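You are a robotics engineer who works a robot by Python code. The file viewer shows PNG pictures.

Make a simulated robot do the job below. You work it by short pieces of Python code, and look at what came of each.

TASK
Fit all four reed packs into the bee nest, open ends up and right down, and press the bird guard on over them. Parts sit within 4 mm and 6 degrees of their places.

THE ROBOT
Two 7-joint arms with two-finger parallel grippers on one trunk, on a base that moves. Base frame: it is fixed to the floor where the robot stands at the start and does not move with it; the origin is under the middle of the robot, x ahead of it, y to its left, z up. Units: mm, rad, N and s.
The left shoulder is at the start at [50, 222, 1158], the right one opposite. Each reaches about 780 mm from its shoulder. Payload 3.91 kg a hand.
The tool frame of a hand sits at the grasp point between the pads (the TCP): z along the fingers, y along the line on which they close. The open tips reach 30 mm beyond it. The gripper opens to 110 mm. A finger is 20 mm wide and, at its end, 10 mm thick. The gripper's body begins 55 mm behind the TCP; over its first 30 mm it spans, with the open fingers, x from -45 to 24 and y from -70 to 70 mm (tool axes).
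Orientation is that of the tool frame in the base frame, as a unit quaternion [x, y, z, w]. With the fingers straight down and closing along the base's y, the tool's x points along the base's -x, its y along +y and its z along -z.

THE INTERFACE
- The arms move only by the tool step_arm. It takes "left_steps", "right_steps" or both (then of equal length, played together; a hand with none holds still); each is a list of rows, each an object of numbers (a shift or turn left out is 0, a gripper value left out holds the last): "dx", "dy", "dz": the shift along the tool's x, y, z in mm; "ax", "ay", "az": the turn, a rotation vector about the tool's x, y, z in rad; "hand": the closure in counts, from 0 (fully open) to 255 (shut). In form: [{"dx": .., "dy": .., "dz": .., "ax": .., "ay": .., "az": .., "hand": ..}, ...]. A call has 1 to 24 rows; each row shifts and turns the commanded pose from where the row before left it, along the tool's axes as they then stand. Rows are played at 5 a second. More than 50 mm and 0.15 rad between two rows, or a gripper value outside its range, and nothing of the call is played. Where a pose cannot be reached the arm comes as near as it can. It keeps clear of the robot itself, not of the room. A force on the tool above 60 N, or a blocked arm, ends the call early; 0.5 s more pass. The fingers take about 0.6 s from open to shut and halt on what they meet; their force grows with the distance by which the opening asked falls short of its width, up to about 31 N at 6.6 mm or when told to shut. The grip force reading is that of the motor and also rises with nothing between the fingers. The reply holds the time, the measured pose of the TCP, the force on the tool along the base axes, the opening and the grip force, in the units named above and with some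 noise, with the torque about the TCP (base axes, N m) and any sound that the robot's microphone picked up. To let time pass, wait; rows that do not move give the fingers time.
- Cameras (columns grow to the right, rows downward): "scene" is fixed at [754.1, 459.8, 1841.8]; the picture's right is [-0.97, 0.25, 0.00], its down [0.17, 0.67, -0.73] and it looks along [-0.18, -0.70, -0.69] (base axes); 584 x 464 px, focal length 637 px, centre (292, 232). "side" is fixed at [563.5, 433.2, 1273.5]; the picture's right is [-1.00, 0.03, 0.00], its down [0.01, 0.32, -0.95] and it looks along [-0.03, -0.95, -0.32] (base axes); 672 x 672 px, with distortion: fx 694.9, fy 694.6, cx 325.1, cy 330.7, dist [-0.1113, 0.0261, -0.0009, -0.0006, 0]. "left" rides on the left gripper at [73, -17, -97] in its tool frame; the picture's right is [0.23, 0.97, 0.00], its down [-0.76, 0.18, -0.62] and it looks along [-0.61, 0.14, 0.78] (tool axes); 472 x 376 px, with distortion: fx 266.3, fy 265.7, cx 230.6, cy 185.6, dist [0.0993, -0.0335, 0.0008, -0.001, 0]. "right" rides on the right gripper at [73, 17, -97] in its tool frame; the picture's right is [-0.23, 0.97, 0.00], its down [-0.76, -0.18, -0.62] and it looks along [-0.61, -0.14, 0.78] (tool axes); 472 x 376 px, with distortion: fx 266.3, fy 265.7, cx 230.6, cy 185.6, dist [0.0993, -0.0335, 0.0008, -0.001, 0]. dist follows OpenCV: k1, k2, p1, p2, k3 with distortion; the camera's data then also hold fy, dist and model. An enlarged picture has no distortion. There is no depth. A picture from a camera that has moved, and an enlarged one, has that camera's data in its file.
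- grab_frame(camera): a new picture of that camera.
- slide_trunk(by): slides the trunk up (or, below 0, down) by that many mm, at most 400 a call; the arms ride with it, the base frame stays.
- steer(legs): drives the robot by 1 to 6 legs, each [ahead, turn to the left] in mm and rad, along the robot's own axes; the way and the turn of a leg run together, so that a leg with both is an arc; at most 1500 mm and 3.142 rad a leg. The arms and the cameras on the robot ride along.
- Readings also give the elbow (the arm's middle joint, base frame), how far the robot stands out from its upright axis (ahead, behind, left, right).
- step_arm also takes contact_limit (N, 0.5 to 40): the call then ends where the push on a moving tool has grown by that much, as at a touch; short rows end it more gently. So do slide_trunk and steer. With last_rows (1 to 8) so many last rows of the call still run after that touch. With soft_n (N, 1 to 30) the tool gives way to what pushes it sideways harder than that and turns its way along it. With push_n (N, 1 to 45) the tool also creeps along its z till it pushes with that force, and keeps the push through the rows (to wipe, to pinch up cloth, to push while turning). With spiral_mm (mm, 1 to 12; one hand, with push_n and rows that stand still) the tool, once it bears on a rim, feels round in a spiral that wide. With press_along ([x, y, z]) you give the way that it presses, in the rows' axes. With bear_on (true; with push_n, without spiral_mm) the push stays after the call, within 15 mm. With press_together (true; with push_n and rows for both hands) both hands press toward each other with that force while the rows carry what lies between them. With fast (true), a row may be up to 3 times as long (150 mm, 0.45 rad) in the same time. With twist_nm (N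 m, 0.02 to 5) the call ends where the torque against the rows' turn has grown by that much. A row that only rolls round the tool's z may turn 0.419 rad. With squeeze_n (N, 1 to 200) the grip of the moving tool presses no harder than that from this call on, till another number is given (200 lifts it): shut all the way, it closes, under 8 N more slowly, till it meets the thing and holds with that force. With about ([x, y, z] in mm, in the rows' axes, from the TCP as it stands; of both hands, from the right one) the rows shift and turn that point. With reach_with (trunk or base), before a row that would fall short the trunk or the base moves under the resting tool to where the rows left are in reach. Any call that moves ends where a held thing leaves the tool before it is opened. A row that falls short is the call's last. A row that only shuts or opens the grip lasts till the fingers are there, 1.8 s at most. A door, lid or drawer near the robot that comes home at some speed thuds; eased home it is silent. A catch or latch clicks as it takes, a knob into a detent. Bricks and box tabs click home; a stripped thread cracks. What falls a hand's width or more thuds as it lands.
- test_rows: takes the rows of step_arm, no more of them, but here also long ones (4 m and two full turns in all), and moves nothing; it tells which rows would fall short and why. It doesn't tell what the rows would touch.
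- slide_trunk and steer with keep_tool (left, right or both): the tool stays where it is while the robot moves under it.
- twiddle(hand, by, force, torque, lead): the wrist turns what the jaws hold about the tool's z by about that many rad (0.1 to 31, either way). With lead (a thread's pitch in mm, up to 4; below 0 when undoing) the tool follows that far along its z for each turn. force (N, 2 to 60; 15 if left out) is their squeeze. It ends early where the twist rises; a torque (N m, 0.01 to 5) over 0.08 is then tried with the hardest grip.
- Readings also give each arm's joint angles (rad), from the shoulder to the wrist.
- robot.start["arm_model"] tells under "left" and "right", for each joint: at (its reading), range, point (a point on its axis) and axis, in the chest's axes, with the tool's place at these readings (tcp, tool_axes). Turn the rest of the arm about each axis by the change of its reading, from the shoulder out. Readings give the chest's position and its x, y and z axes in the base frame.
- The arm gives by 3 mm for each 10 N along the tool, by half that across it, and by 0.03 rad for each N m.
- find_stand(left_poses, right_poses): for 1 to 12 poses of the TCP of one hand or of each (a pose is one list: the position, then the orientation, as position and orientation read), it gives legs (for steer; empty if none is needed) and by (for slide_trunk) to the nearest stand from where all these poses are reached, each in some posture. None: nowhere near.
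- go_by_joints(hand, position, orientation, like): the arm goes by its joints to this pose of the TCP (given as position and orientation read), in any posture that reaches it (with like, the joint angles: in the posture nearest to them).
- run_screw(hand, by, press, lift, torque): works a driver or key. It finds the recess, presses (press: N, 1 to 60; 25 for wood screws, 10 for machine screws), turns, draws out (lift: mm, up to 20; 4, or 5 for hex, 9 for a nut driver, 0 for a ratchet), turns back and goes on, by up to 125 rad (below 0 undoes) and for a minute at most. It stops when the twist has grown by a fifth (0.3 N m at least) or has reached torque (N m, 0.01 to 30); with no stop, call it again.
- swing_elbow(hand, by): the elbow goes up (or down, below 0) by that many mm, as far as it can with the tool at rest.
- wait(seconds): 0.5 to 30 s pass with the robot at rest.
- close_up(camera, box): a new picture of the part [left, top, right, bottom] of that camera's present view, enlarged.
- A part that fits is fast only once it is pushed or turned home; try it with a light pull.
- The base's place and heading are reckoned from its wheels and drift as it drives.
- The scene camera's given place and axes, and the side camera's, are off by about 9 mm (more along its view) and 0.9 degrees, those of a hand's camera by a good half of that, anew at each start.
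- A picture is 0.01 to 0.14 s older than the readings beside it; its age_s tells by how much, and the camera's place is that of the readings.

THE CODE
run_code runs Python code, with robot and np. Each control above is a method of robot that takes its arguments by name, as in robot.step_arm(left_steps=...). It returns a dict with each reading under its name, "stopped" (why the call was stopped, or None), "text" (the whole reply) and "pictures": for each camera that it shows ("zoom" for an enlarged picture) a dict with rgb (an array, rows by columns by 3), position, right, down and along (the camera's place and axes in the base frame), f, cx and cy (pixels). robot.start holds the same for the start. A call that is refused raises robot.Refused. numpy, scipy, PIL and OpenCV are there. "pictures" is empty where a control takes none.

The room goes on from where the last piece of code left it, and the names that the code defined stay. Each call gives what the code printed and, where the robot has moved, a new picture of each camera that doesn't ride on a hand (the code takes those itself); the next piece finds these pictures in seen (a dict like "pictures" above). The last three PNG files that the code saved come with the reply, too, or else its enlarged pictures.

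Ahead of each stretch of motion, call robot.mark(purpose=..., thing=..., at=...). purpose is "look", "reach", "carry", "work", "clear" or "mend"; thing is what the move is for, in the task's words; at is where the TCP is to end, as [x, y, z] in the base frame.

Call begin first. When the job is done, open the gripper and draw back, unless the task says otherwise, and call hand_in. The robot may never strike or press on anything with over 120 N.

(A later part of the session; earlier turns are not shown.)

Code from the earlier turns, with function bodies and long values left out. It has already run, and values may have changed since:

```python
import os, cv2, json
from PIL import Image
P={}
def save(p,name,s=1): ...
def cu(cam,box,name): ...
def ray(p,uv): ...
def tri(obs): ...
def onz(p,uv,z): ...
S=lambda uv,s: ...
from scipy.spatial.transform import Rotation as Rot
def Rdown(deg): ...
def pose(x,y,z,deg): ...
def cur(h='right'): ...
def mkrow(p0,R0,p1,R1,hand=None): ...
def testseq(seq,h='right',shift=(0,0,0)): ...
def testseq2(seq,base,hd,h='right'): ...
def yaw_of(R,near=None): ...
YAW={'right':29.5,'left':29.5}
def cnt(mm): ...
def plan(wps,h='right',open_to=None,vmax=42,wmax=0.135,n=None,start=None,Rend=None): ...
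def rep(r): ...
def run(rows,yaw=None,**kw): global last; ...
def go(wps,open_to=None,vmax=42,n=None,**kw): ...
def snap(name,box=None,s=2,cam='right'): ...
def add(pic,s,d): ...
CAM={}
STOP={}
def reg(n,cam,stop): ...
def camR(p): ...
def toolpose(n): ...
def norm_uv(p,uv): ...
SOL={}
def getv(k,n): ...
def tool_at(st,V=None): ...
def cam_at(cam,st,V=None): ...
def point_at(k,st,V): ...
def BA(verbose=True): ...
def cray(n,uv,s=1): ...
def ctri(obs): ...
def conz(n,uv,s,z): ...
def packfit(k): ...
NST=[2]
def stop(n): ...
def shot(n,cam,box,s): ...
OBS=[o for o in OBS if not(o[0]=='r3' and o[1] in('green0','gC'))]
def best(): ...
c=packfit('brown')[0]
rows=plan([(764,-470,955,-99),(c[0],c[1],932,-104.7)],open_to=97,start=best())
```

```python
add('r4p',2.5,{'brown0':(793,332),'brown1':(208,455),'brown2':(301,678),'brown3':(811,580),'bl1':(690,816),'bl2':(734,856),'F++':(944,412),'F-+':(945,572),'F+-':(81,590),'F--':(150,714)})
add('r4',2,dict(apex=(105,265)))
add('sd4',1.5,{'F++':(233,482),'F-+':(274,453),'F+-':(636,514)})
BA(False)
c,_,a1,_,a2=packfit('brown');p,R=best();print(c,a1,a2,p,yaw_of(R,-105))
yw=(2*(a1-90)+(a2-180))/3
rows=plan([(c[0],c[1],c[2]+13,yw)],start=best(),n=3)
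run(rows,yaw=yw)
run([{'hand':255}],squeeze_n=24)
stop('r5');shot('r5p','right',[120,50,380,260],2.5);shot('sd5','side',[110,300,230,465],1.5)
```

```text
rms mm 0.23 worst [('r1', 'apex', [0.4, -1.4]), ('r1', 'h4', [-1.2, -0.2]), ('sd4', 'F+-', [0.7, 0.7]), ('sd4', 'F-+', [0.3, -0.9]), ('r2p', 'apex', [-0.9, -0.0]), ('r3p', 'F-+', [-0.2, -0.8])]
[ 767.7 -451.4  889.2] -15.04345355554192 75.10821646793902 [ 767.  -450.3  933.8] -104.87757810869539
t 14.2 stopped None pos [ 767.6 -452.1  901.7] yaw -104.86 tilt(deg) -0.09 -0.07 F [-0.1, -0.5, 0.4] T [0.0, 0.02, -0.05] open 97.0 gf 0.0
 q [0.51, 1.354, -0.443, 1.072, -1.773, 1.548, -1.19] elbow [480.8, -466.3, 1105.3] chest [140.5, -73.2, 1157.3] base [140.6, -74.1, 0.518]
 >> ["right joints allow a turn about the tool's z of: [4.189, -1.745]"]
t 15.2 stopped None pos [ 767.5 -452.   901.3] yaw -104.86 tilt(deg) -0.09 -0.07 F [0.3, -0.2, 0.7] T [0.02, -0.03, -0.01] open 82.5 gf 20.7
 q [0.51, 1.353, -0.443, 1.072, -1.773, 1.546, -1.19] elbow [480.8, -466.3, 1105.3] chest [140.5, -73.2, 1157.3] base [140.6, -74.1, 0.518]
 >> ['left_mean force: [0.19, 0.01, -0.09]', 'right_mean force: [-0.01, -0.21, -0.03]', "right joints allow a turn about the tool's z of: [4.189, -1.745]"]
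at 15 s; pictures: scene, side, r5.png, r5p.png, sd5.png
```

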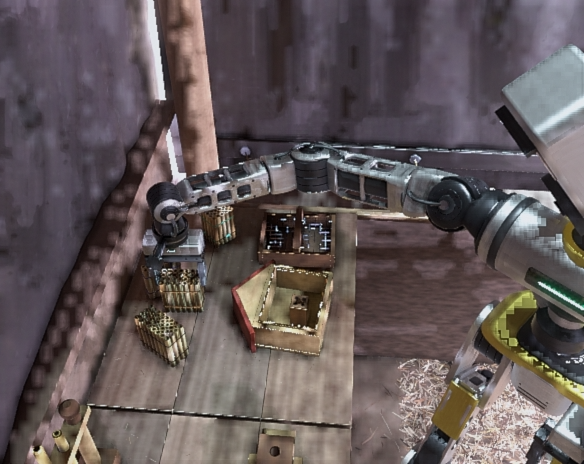

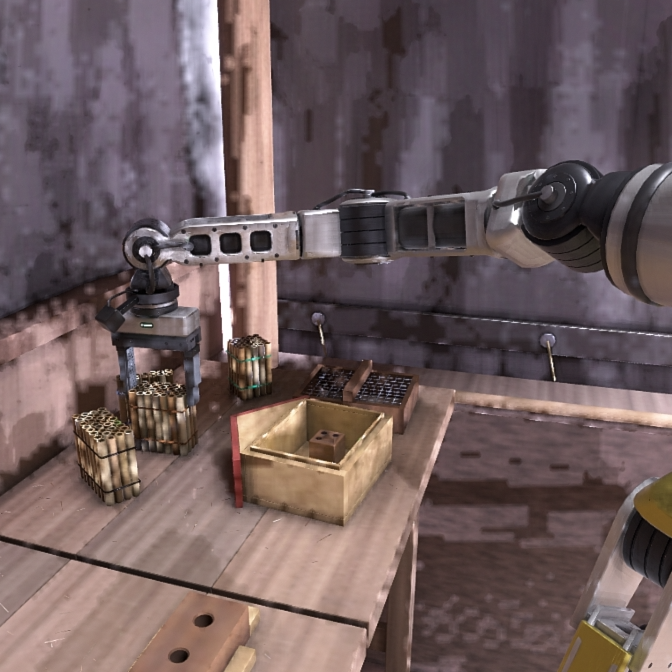

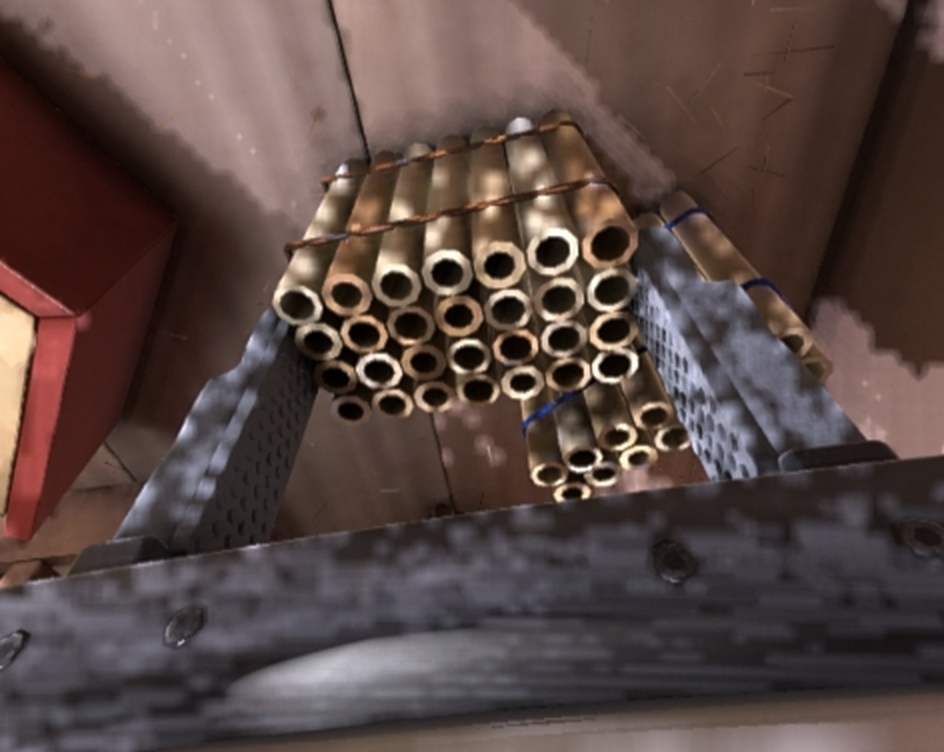

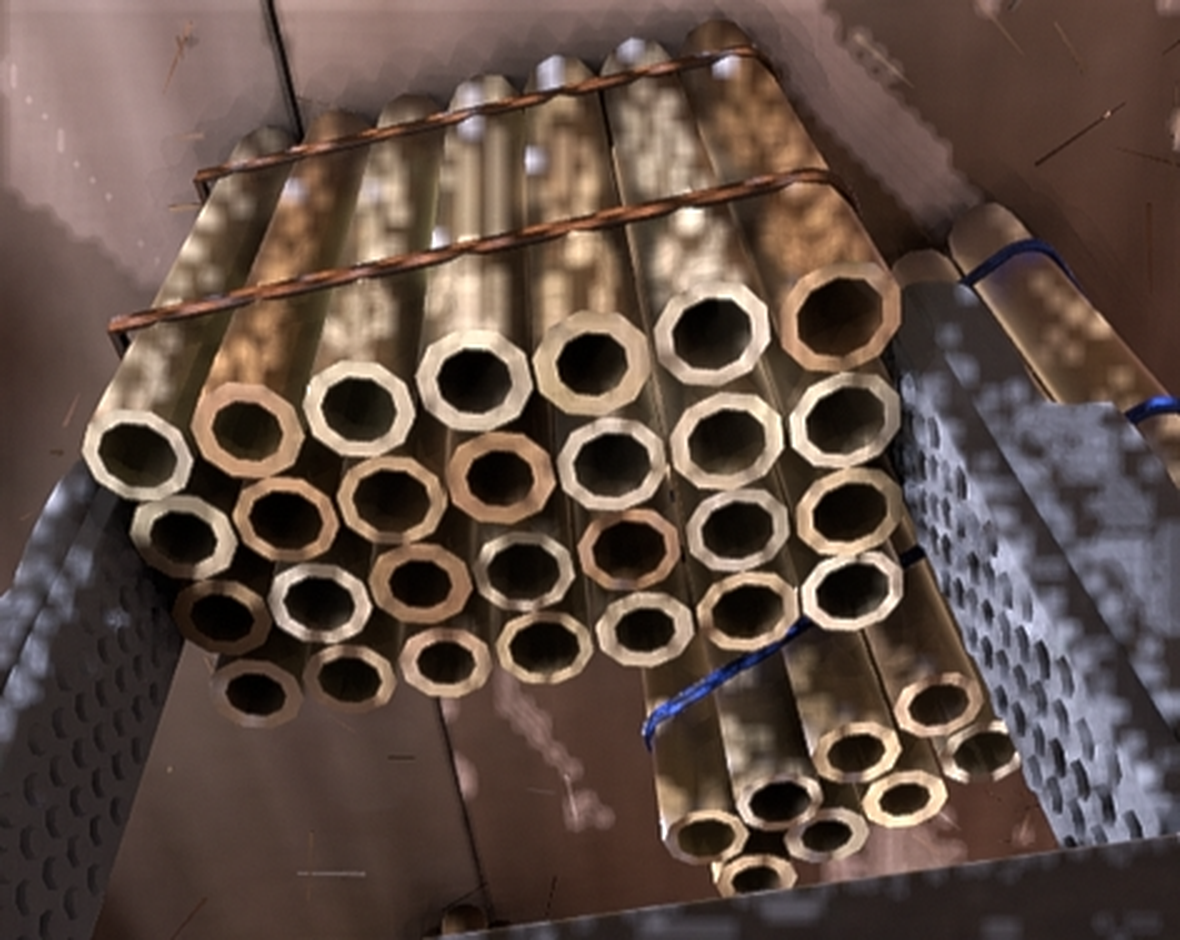

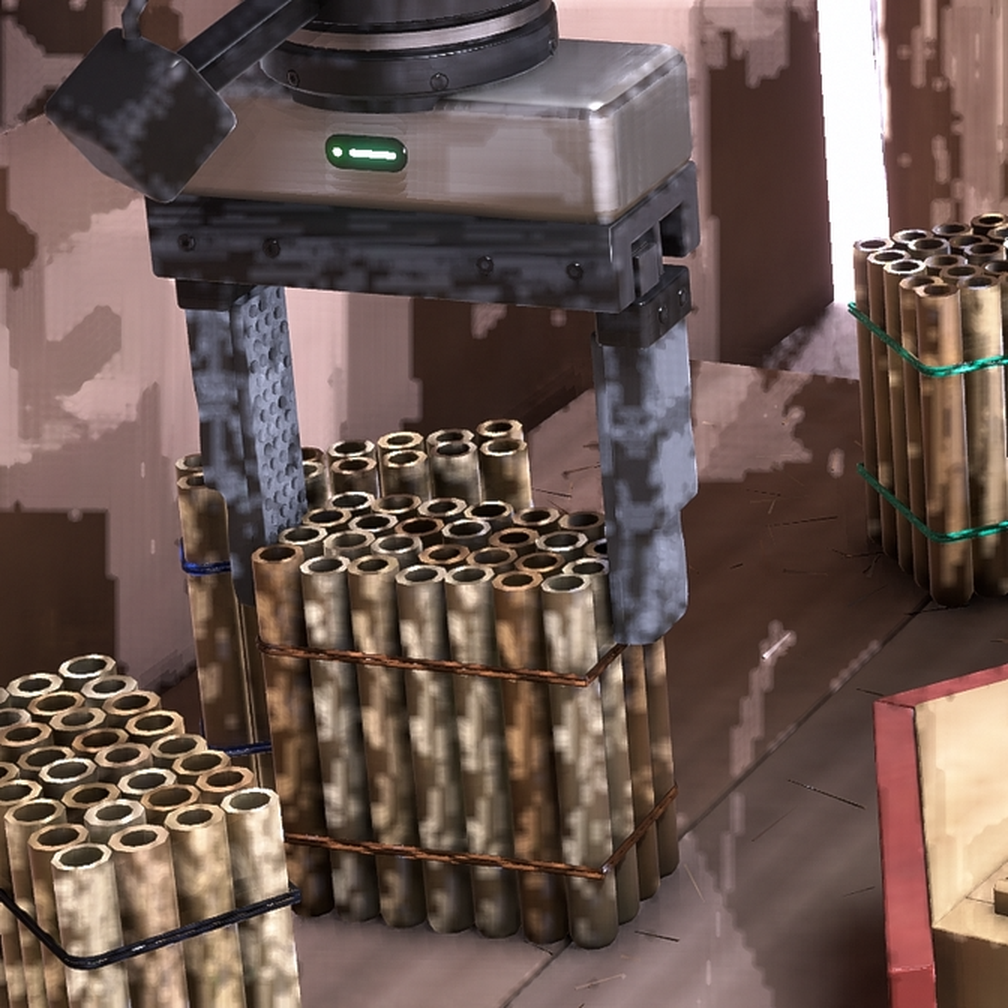

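```python
add('r5p',2.5,{'brown0':(841,316),'brown1':(137,455),'brown2':(256,693),'brown3':(852,591),'bl1':(705,836)})
add('r5',2,dict(apex=(37,318)))
BA(False)
def nestframe(sfx=''):
    A,B,C_,D=[SOL[('p',k+sfx)] for k in 'ABCD'];o=(A+B+C_+D)/4;u=(C_-A+D-B)/2;v=(A-B+C_-D)/2
    a=(np.arctan2(u[1],u[0])*np.linalg.norm(u)+(np.arctan2(v[1],v[0])-np.pi/2)*np.linalg.norm(v))/(np.linalg.norm(u)+np.linalg.norm(v))
    return o,np.degrees(a),np.linalg.norm(u),np.linalg.norm(v)
NO,NA,LU,LV=nestframe();print(NO,NA,LU,LV)
def n2w(u,v,z):
    a=np.radians(NA);return np.array([NO[0]+u*np.cos(a)-v*np.sin(a),NO[1]+u*np.sin(a)+v*np.cos(a),z])
def w2n(X):
    a=np.radians(NA);d=np.array(X)-NO;return np.array([d[0]*np.cos(a)+d[1]*np.sin(a),-d[0]*np.sin(a)+d[1]*np.cos(a),X[2]])
for k in ['A','B','C','D','A0','fl','lipA','lipB','lipC','h1','h2','h3','h4','apex']:print(k,w2n(SOL[('p',k)]))
p,R=best();c=packfit('brown')[0];off=R.inv().apply(c-p);print('pack top centre in tool',off)
T=n2w(12.3,48,986);yw=NA-90
T[:2]-=Rdown(yw).apply(off)[:2]
rows=plan([(p[0]-1,p[1]+2,945,yaw_of(R,-105)),(p[0]-22,p[1]+16,998,-106),(T[0]+25,T[1]-18,1004,yw),(T[0],T[1],986,yw)],start=best(),vmax=36)
print(len(rows),robot.test_rows(right_steps=rows)['text'])
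robot.mark(purpose='carry',thing='brown-tied reed pack',at=[T[0],T[1],912])
run(rows,yaw=yw);print(T)
stop('r6');shot('r6p','right',[100,0,380,240],2.5);shot('sd6','side',[215,310,405,500],1.5);shot('sc6','scene',[225,230,340,360],2)
```

```text
rms mm 0.23 worst [('r1', 'apex', [0.3, -1.4]), ('r1', 'h4', [-1.1, -0.2]), ('sd4', 'F+-', [0.7, 0.7]), ('sd4', 'F-+', [0.3, -0.9]), ('r2p', 'apex', [-1.0, 0.0]), ('r3p', 'F-+', [-0.2, -0.9])]
[ 551.3 -352.1  867.4] -25.731190562458874 133.54463234835873 169.6499355375935
A [-66.7  84.8 867.4]
B [-66.9 -84.8 867.1]
C [ 66.7  84.9 867.5]
D [ 66.8 -84.8 867.6]
A0 [-66.9  85.4 801.3]
fl [ 54.1 -71.8 810.5]
lipA [-58.2  75.6 875.5]
lipB [-58.1 -74.5 874.1]
lipC [ 58.4  74.2 874.4]
h1 [ -3.7  -2.1 867.8]
h2 [-19.8  -2.  868. ]
h3 [ -3.9  13.8 867.7]
h4 [-19.9  14.3 867.7]
apex [122.1  -0.1 867.2]
pack top centre in tool [ 0.4 -0.1 13.1]
10 every row is in reach
t 17.6 stopped None pos [ 580.7 -315.5  985.9] yaw -115.58 tilt(deg) 0.04 0.16 F [0.0, -0.9, 0.8] T [0.01, 0.02, -0.02] open 82.5 gf 20.9
 q [0.545, 2.046, -0.749, 2.217, -1.325, 1.216, -0.295] elbow [381.9, -500.5, 1271.6] chest [140.6, -73.3, 1157.3] base [140.6, -74.1, 0.518]
 >> ["right joints allow a turn about the tool's z of: [3.665, -2.618]"]
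[ 583.2 -314.6  986. ]
at 18 s; pictures: scene, side, r6p.png, sd6.png, sc6.png
```

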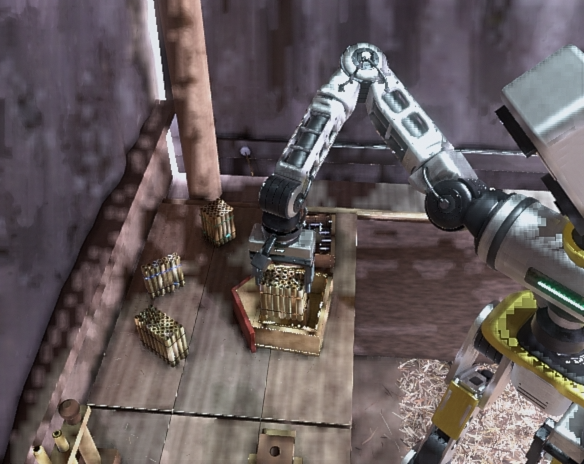

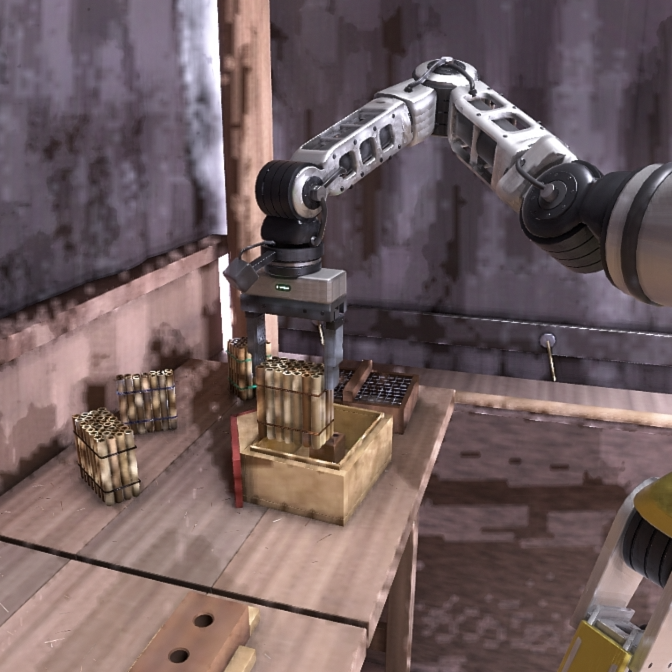

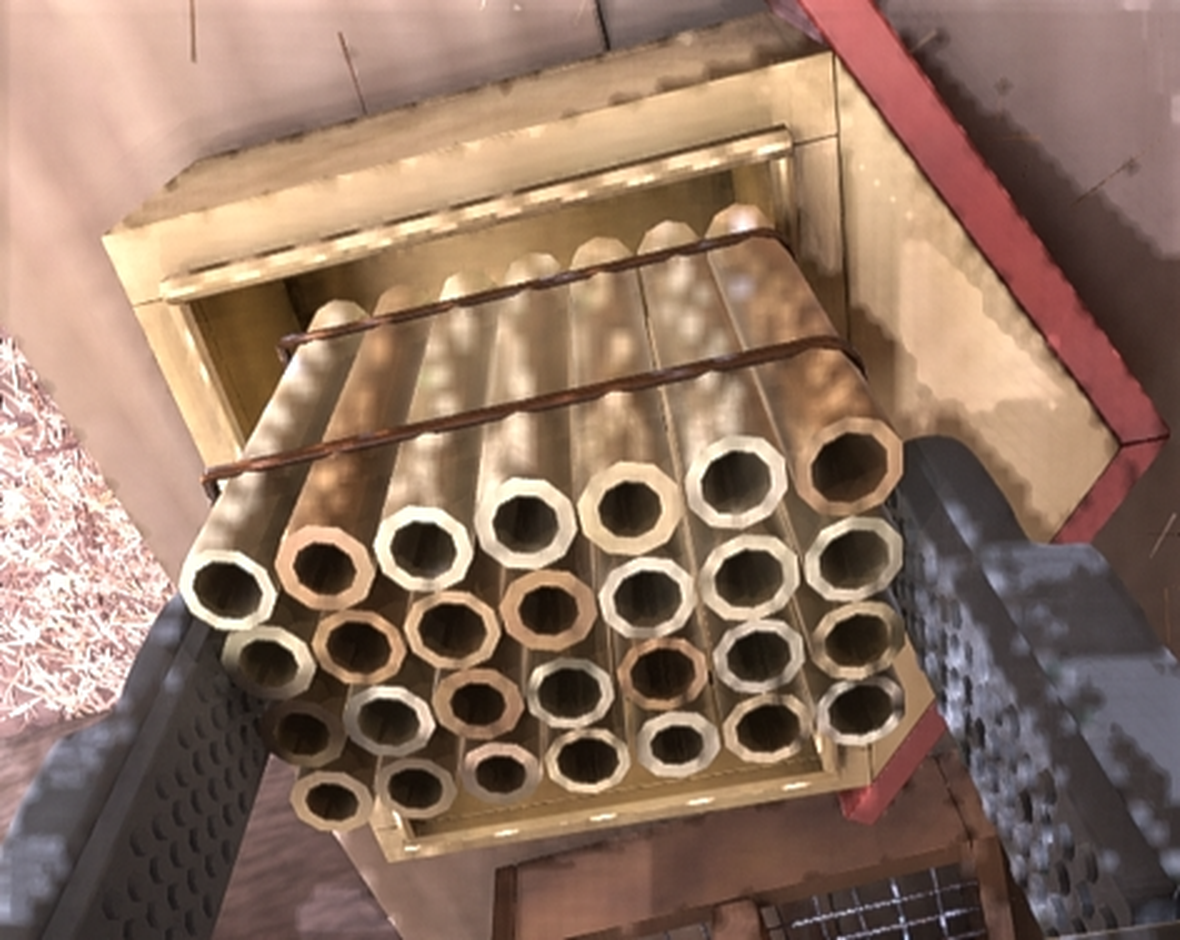

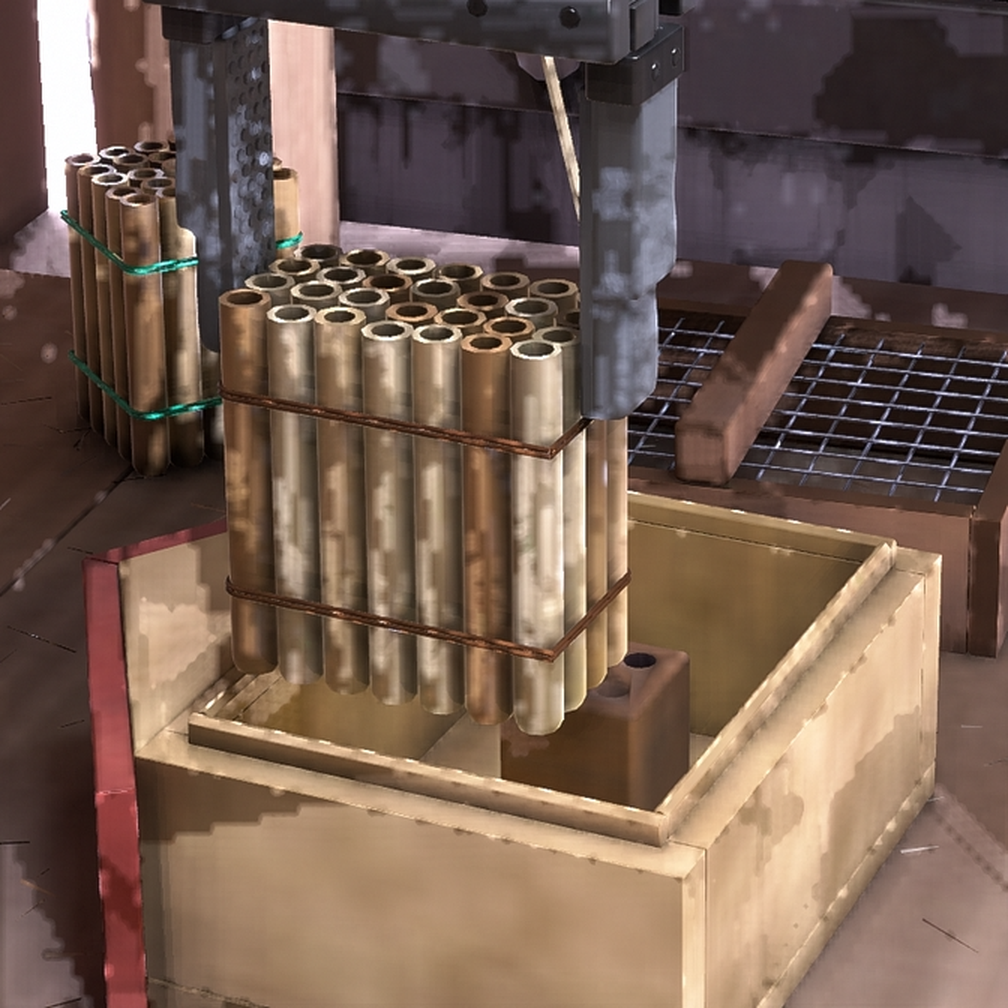

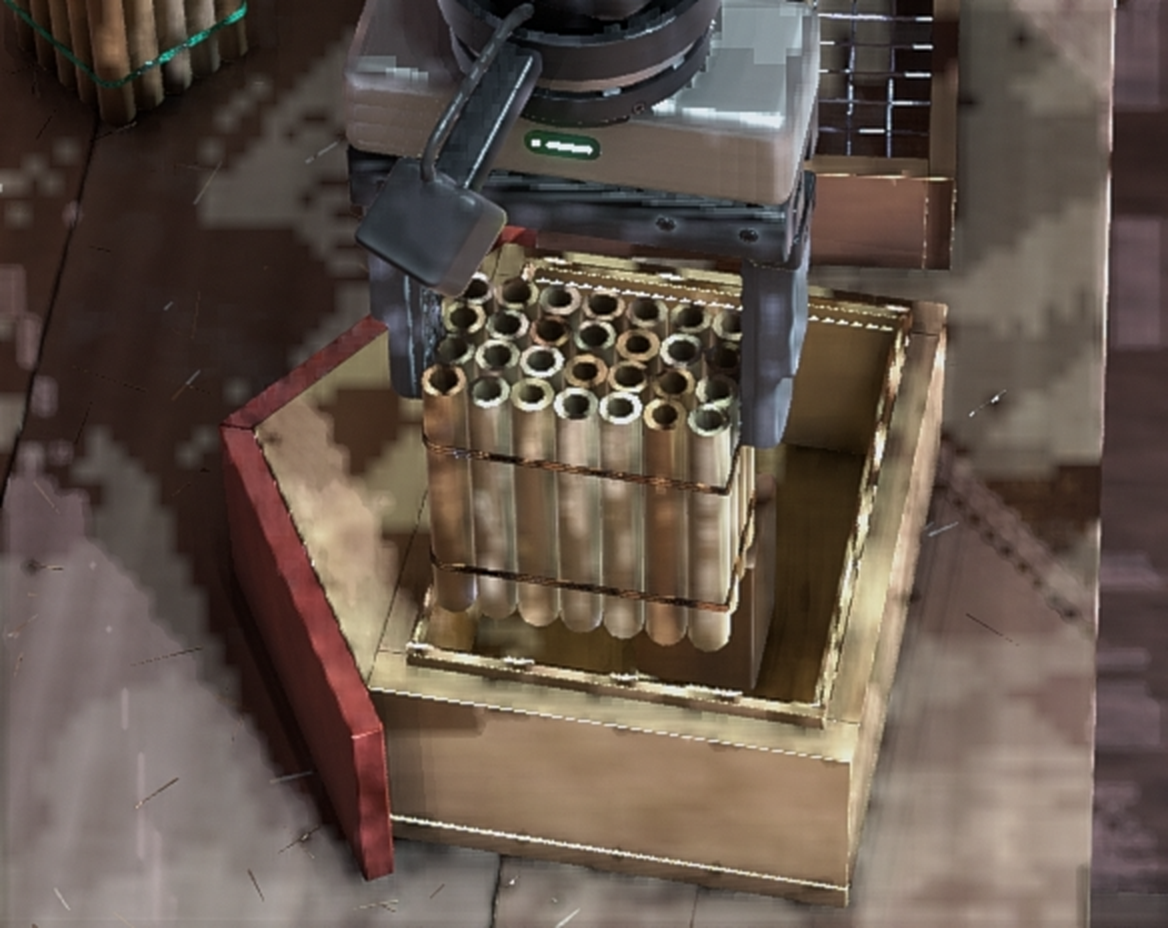

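```python
add('r6p',2.5,dict(Tb0=(849,466),Tb1=(228,590),Tb2=(331,801),Tb3=(861,710),A=(104,235),C=(832,52),B=(389,861),apex=(1118,446)))
add('sd6',1.5,dict(Tb0=(245,297),Tb1=(536,349),Tb3=(319,251)));add('sc6',2,dict(Tb0=(444,380),Tb1=(709,418)))
add('r5p',2.5,dict(Tb0=(841,316),Tb1=(137,455),Tb2=(256,693),Tb3=(852,591)))
BA(False)
NO,NA,LU,LV=nestframe();print(NO,NA,LU,LV)
p,R=best();print('tcp',p,w2n(p),yaw_of(R,-115),{k:v for k,v in SOL.items() if k[0]!='p'})
for i in range(4):print(i,SOL[('p','Tb%d'%i)],w2n(point_at('Tb%d'%i,NST[0],SOL)))
print('twine up',*[w2n(x) if i==0 else x for i,x in enumerate(ctri([('sd6',(552,455),1.5),('sc6',(727,492),2),('r6p',(207,475),2.5)]))])
print('twine lo',*[w2n(x) if i==0 else x for i,x in enumerate(ctri([('sd6',(552,660),1.5),('sc6',(731,610),2),('r6p',(282,343),2.5)]))])
for uv in [(135,305),(836,135)]:print('seam',w2n(conz('r6p',uv,2.5,NO[2])))
for uv in [(160,289),(788,127)]:print('lip',w2n(conz('r6p',uv,2.5,NO[2]+7)))
for uv in [(285,279),(732,171)]:print('floor',w2n(conz('r6p',uv,2.5,810.5)))
def proj(n,X,s=1):
    o,R=cam_at(CAM[n],STOP[n]);Y=(np.atleast_2d(X)-o)@R;p=P[n];x=Y[:,:2]/Y[:,2:]
    if p.get('dist') is not None:
        K=np.array([[p['f'],0,p['cx']],[0,p['fy'],p['cy']],[0,0,1]]);uv=cv2.projectPoints(Y,np.zeros(3),np.zeros(3),K,np.array(p['dist']))[0][:,0]
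    else: uv=x*p['f']+[p['cx'],p['cy']]
    return (uv+.5)*s-.5
def overlay(n,s,polys,out=None):
    im=np.array(Image.fromarray(P[n]['rgb']).resize((int(P[n]['rgb'].shape[1]*s),int(P[n]['rgb'].shape[0]*s)),Image.LANCZOS))
    for X,col in polys: cv2.polylines(im,[np.round(proj(n,np.array(X),s)*16).astype(np.int32)],True,col,1,cv2.LINE_AA,4)
    Image.fromarray(im).save(out or n+'_o.png')
def rect(u0,u1,v0,v1,z): return [n2w(u0,v0,z),n2w(u1,v0,z),n2w(u1,v1,z),n2w(u0,v1,z)]
pl=[(rect(-54.7,54.7,-72.7,72.7,NO[2]),(0,255,255)),(rect(-54.7,54.7,-72.7,72.7,810.5),(0,255,0)),(rect(-29.4,5.6,-11.5,23.5,NO[2]),(255,255,0)),(rect(-29.4,5.6,-11.5,23.5,810.5),(255,0,255))]
overlay('r2n',2.5,pl);overlay('r6p',2.5,pl)
```

```text
rms mm 0.23 worst [('r1', 'apex', [0.2, -1.5]), ('r2p', 'apex', [-1.1, -0.1]), ('r1', 'h4', [-1.1, -0.1]), ('sd4', 'F+-', [0.7, 0.7]), ('sd4', 'F-+', [0.2, -0.9]), ('r3p', 'F-+', [-0.2, -0.9])]
[ 551.3 -351.8  867.3] -25.789212953181252 133.66727957736725 169.83590271890014
tcp [ 581.2 -315.   986.5] [ 10.9  46.2 986.5] -115.5777326416908 {('c', 'scene'): array([-1.3,  9.6, 15.4, -2.4, -8.4,  7.1]), ('c', 'side'): array([ 2.2,  0.3, -1.3,  0.4, -6.5,  4.3]), ('c', 'right'): array([ 0.2, -1.4,  4.4, -5.1,  4.9, -3.3]), 'odo': array([ 0.9,  1.6, -6.5]), 'fing': array([-0.1,  0.9, -0. ]), ('s', 0): array([ 0. , -0. ,  0.5, -0.2, -0.3, -0.7]), ('s', 1): array([ 0.3, -0.2, -0. , -0.1, -0.2,  0.1]), ('s', 2): array([ 0.2,  0.5, -1.1,  0.3, -0.5, -0. ]), ('s', 3): array([ 0.5, -0.3, -0.5, -0.2,  0.1, -0. ]), ('s', 4): array([-0.6,  0.8,  0.1,  0.5,  0.9, -0.3]), ('s', 5): array([-0.5, -0.1,  0.9, -0.1,  0.2,  0.3]), ('s', 6): array([-0. , -0.6,  0. , -0.3, -0.6,  0.5])}
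0 [17.8 35.1 12.1] [ 45.9  64.2 974.5]
1 [ 17.9 -35.1  12.7] [-24.3  64.  973.8]
2 [ 73.2  15.6 -92.6] [  26.2  119.2 1079.3]
3 [-16.8  34.9  13.5] [ 45.9  29.6 973. ]
twine up [-30.1  69.4 952.5] [0.11, 0.19, 0.11]
twine lo [-30.3  69.5 904.1] [0.55, 0.71, 0.19]
seam [-66.9  72.1 867.3]
seam [ 66.9  72.1 867.3]
lip [-58.   75.3 874.3]
lip [ 57.7  76.6 874.3]
floor [-53.7  57.2 810.5]
floor [ 54.3  57.2 810.5]
at 18 s; pictures: r2n_o.png, r6p_o.png
```

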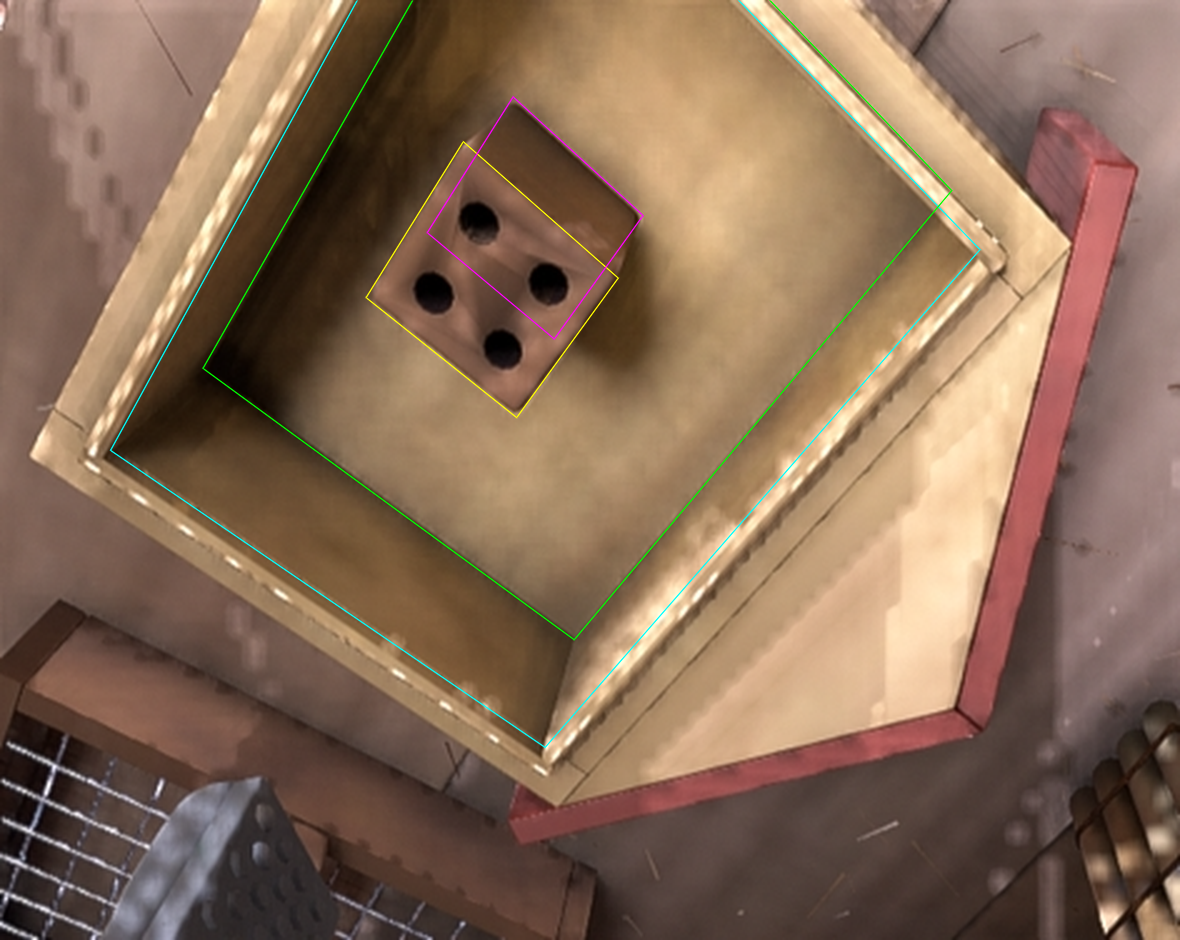

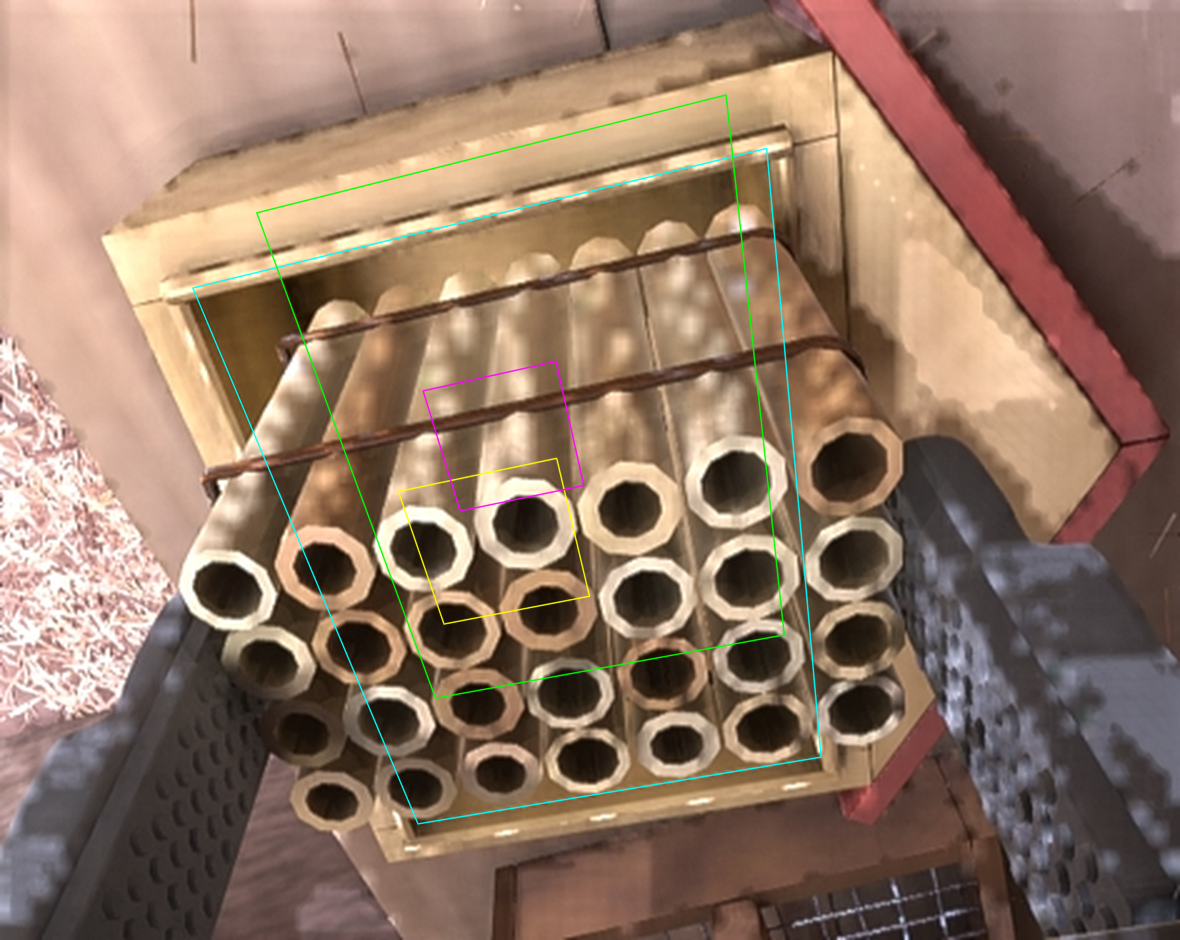

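```python
OBS=[o for o in OBS if o[1]!='Tb2'];SOL.pop(('p','Tb2'))
def dn(du,dv): return n2w(du,dv,0)-n2w(0,0,0)
def lower(du,dv,dyaw,zs,limit=5,R1=None):
    p,R=best();R1=R1 or Rdown(yaw_of(R,YAW['right'])+dyaw);rows=[];q0,Q0=p,R
    for z in zs:
        q=p+dn(du,dv);q[2]=z;rows.append(mkrow(q0,Q0,q,R1));q0,Q0=q,R1
    return run(rows,contact_limit=limit)
lower(1.1,0.9,-0.2,[981,970,955,940,925,916,913,910.5,908.5])
stop('r7');shot('sd7','side',[215,350,405,530],1.5);shot('r7p','right',[90,0,390,250],2.5)
```

```text
t 21.6 stopped stopped in row 9 (right hand): the force on the tool changed by as much as was asked; the commanded pose now lies on the row's line, as far along as the tool got pos [ 584.3 -314.2  911.8] yaw -115.73 tilt(deg) 0.04 0.16 F [-0.2, -0.1, 0.5] T [0.04, 0.05, 0.01] open 82.5 gf 21.3
 q [0.433, 1.915, -0.866, 2.183, -1.532, 1.061, -0.216] elbow [412.3, -502.2, 1240.0] chest [140.5, -73.2, 1157.3] base [140.6, -74.1, 0.518]
 >> ["right joints allow a turn about the tool's z of: [3.142, -2.793]", "stopped in row 9 (right hand): the force on the tool changed by as much as was asked; the commanded pose now lies on the row's line, as far along as the tool got"]
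at 22 s; pictures: scene, side, r7.png, sd7.png, r7p.png
```

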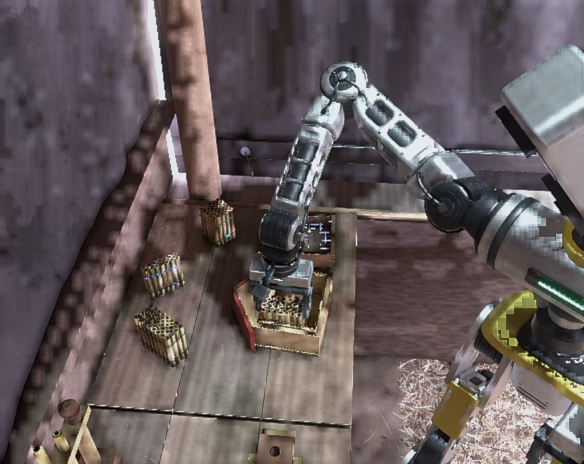

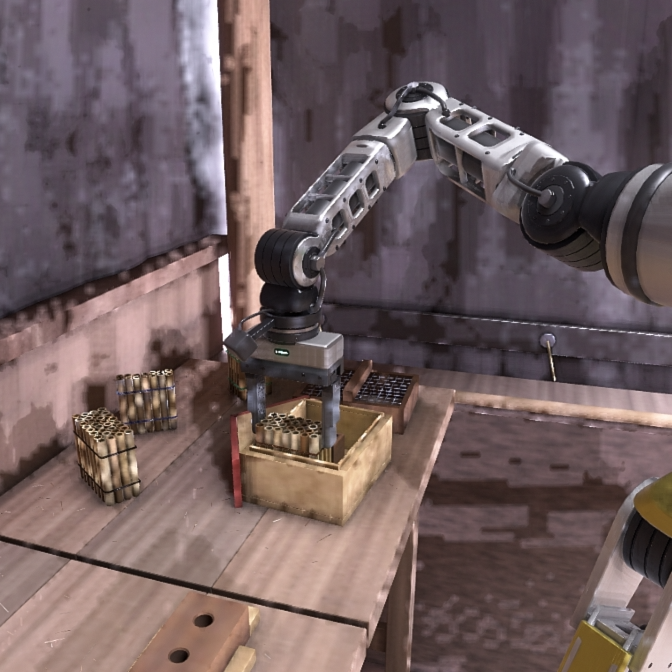

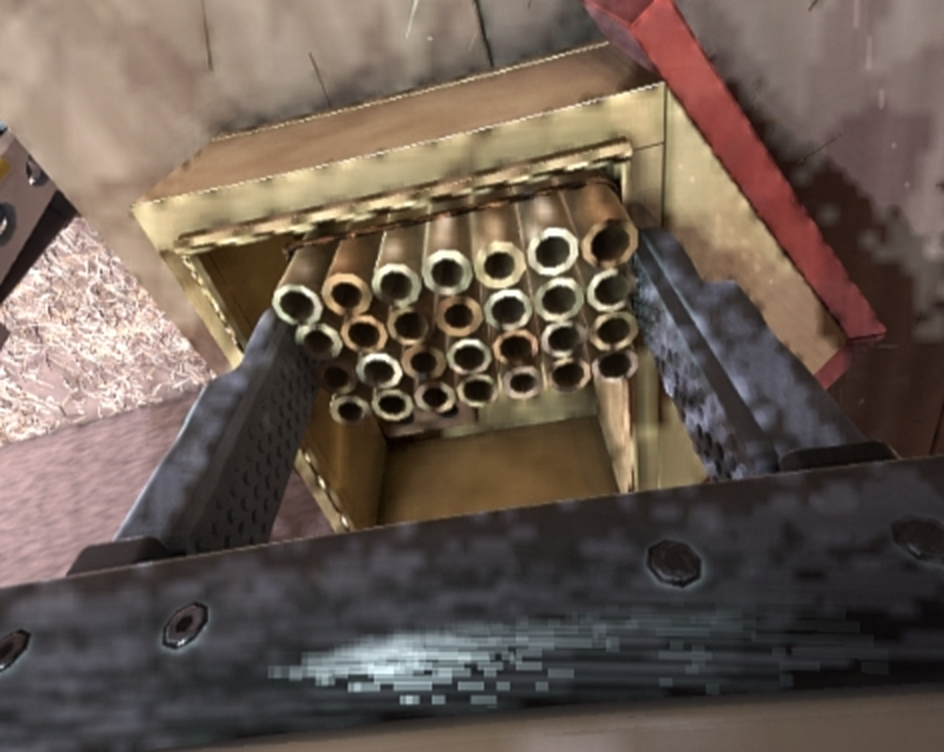

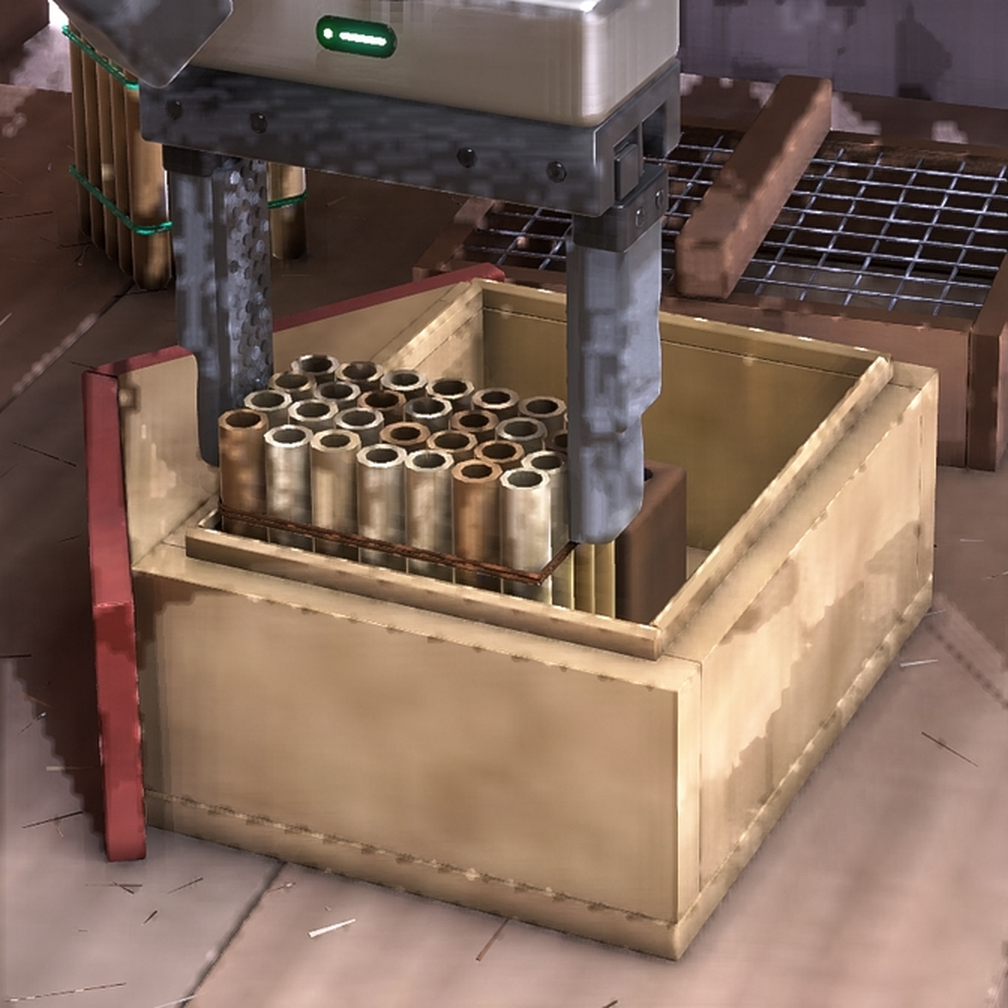

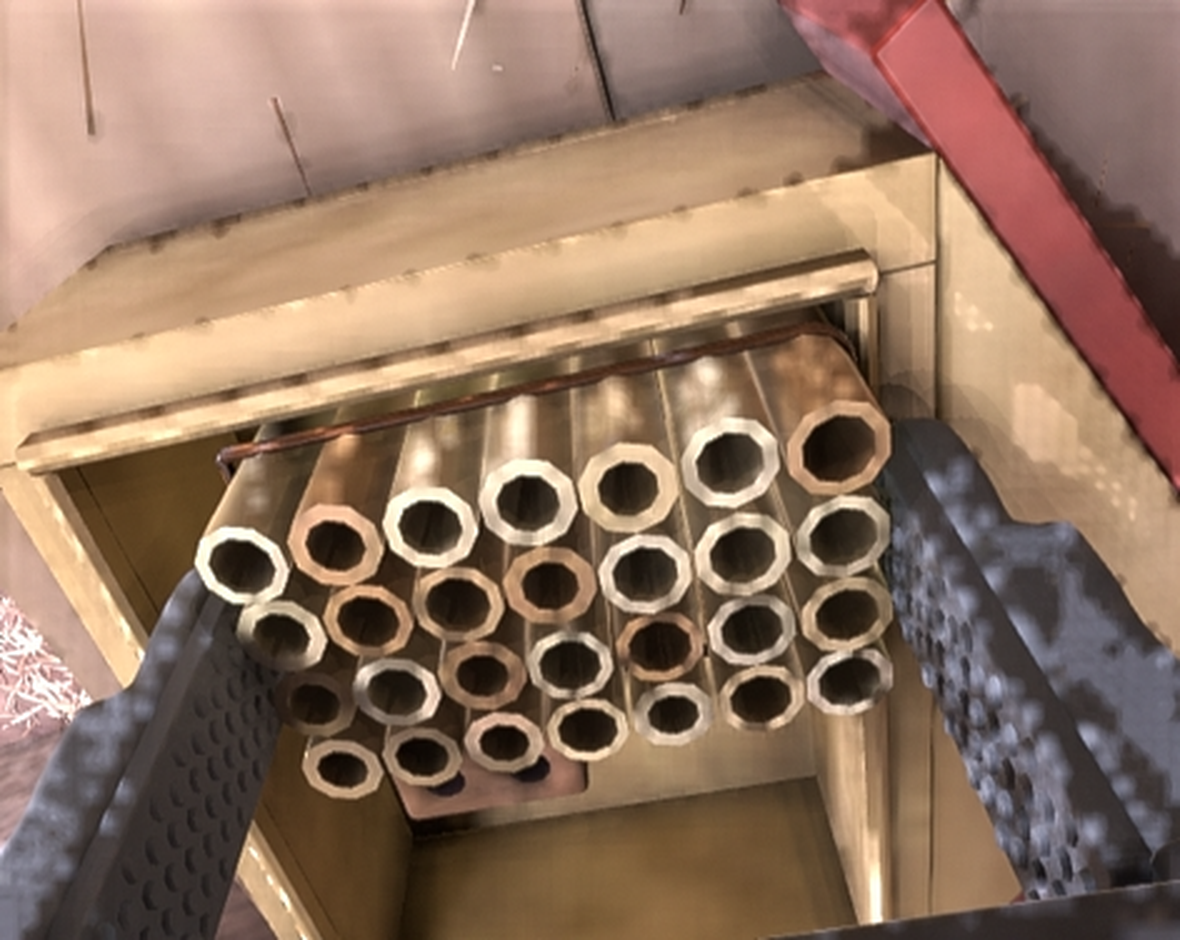

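```python
p,R=best();c,_,a1,_,a2=packfit('black');print(c,a1,a2)
yw=(a1-90+2*(a2-180))/3
robot.mark(purpose='clear',thing='brown-tied reed pack',at=[p[0],p[1],950])
run([{'hand':int(cnt(94))}])
rows=plan([(p[0]+2,p[1],944,-115),(p[0]+50,p[1]-6,960,-103),(c[0]-25,c[1]+3,950,yw-4),(c[0],c[1],932,yw)],start=best())
for i,r_ in enumerate(rows):
    if i>=3:r_['hand']=int(cnt(max(66,94-7*(i-2))))
print(len(rows),robot.test_rows(right_steps=rows)['text'])
robot.mark(purpose='reach',thing='black-tied reed pack',at=[c[0],c[1],902])
run(rows,yaw=yw)
stop('r8');shot('r8p','right',[120,10,380,230],2.5);shot('sd8','side',[50,330,170,510],1.5);shot('sd8n','side',[225,385,400,530],1.5)
```

```text
[ 823.  -344.9  889.1] 37.57612645597289 127.26411049838273
t 22.2 stopped None pos [ 584.4 -314.2  911.8] yaw -115.73 tilt(deg) 0.04 0.16 F [0.2, -0.6, -0.5] T [0.03, 0.03, 0.0] open 94.1 gf 0.0
 q [0.433, 1.915, -0.866, 2.183, -1.532, 1.061, -0.216] elbow [412.3, -502.2, 1240.0] chest [140.5, -73.2, 1157.3] base [140.6, -74.1, 0.518]
 >> ['left_mean force: [-0.05, 0.11, -0.1]', 'right_mean force: [-0.06, 0.01, 0.53]', "right joints allow a turn about the tool's z of: [3.142, -2.793]"]
11 every row is in reach
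t 24.8 stopped None pos [ 822.5 -345.6  932.9] yaw -52.46 tilt(deg) -0.41 -0.05 F [-0.5, 0.0, 0.4] T [-0.01, 0.0, 0.0] open 66.7 gf 0.1
 q [0.986, 1.045, -0.599, 0.929, -2.07, 1.745, -2.009] elbow [540.2, -389.6, 1084.6] chest [140.6, -73.2, 1157.3] base [140.6, -74.1, 0.518]
 >> ["right joints allow a turn about the tool's z of: [5.236, -1.047]"]
at 25 s; pictures: scene, side, r8p.png, sd8.png, sd8n.png
```

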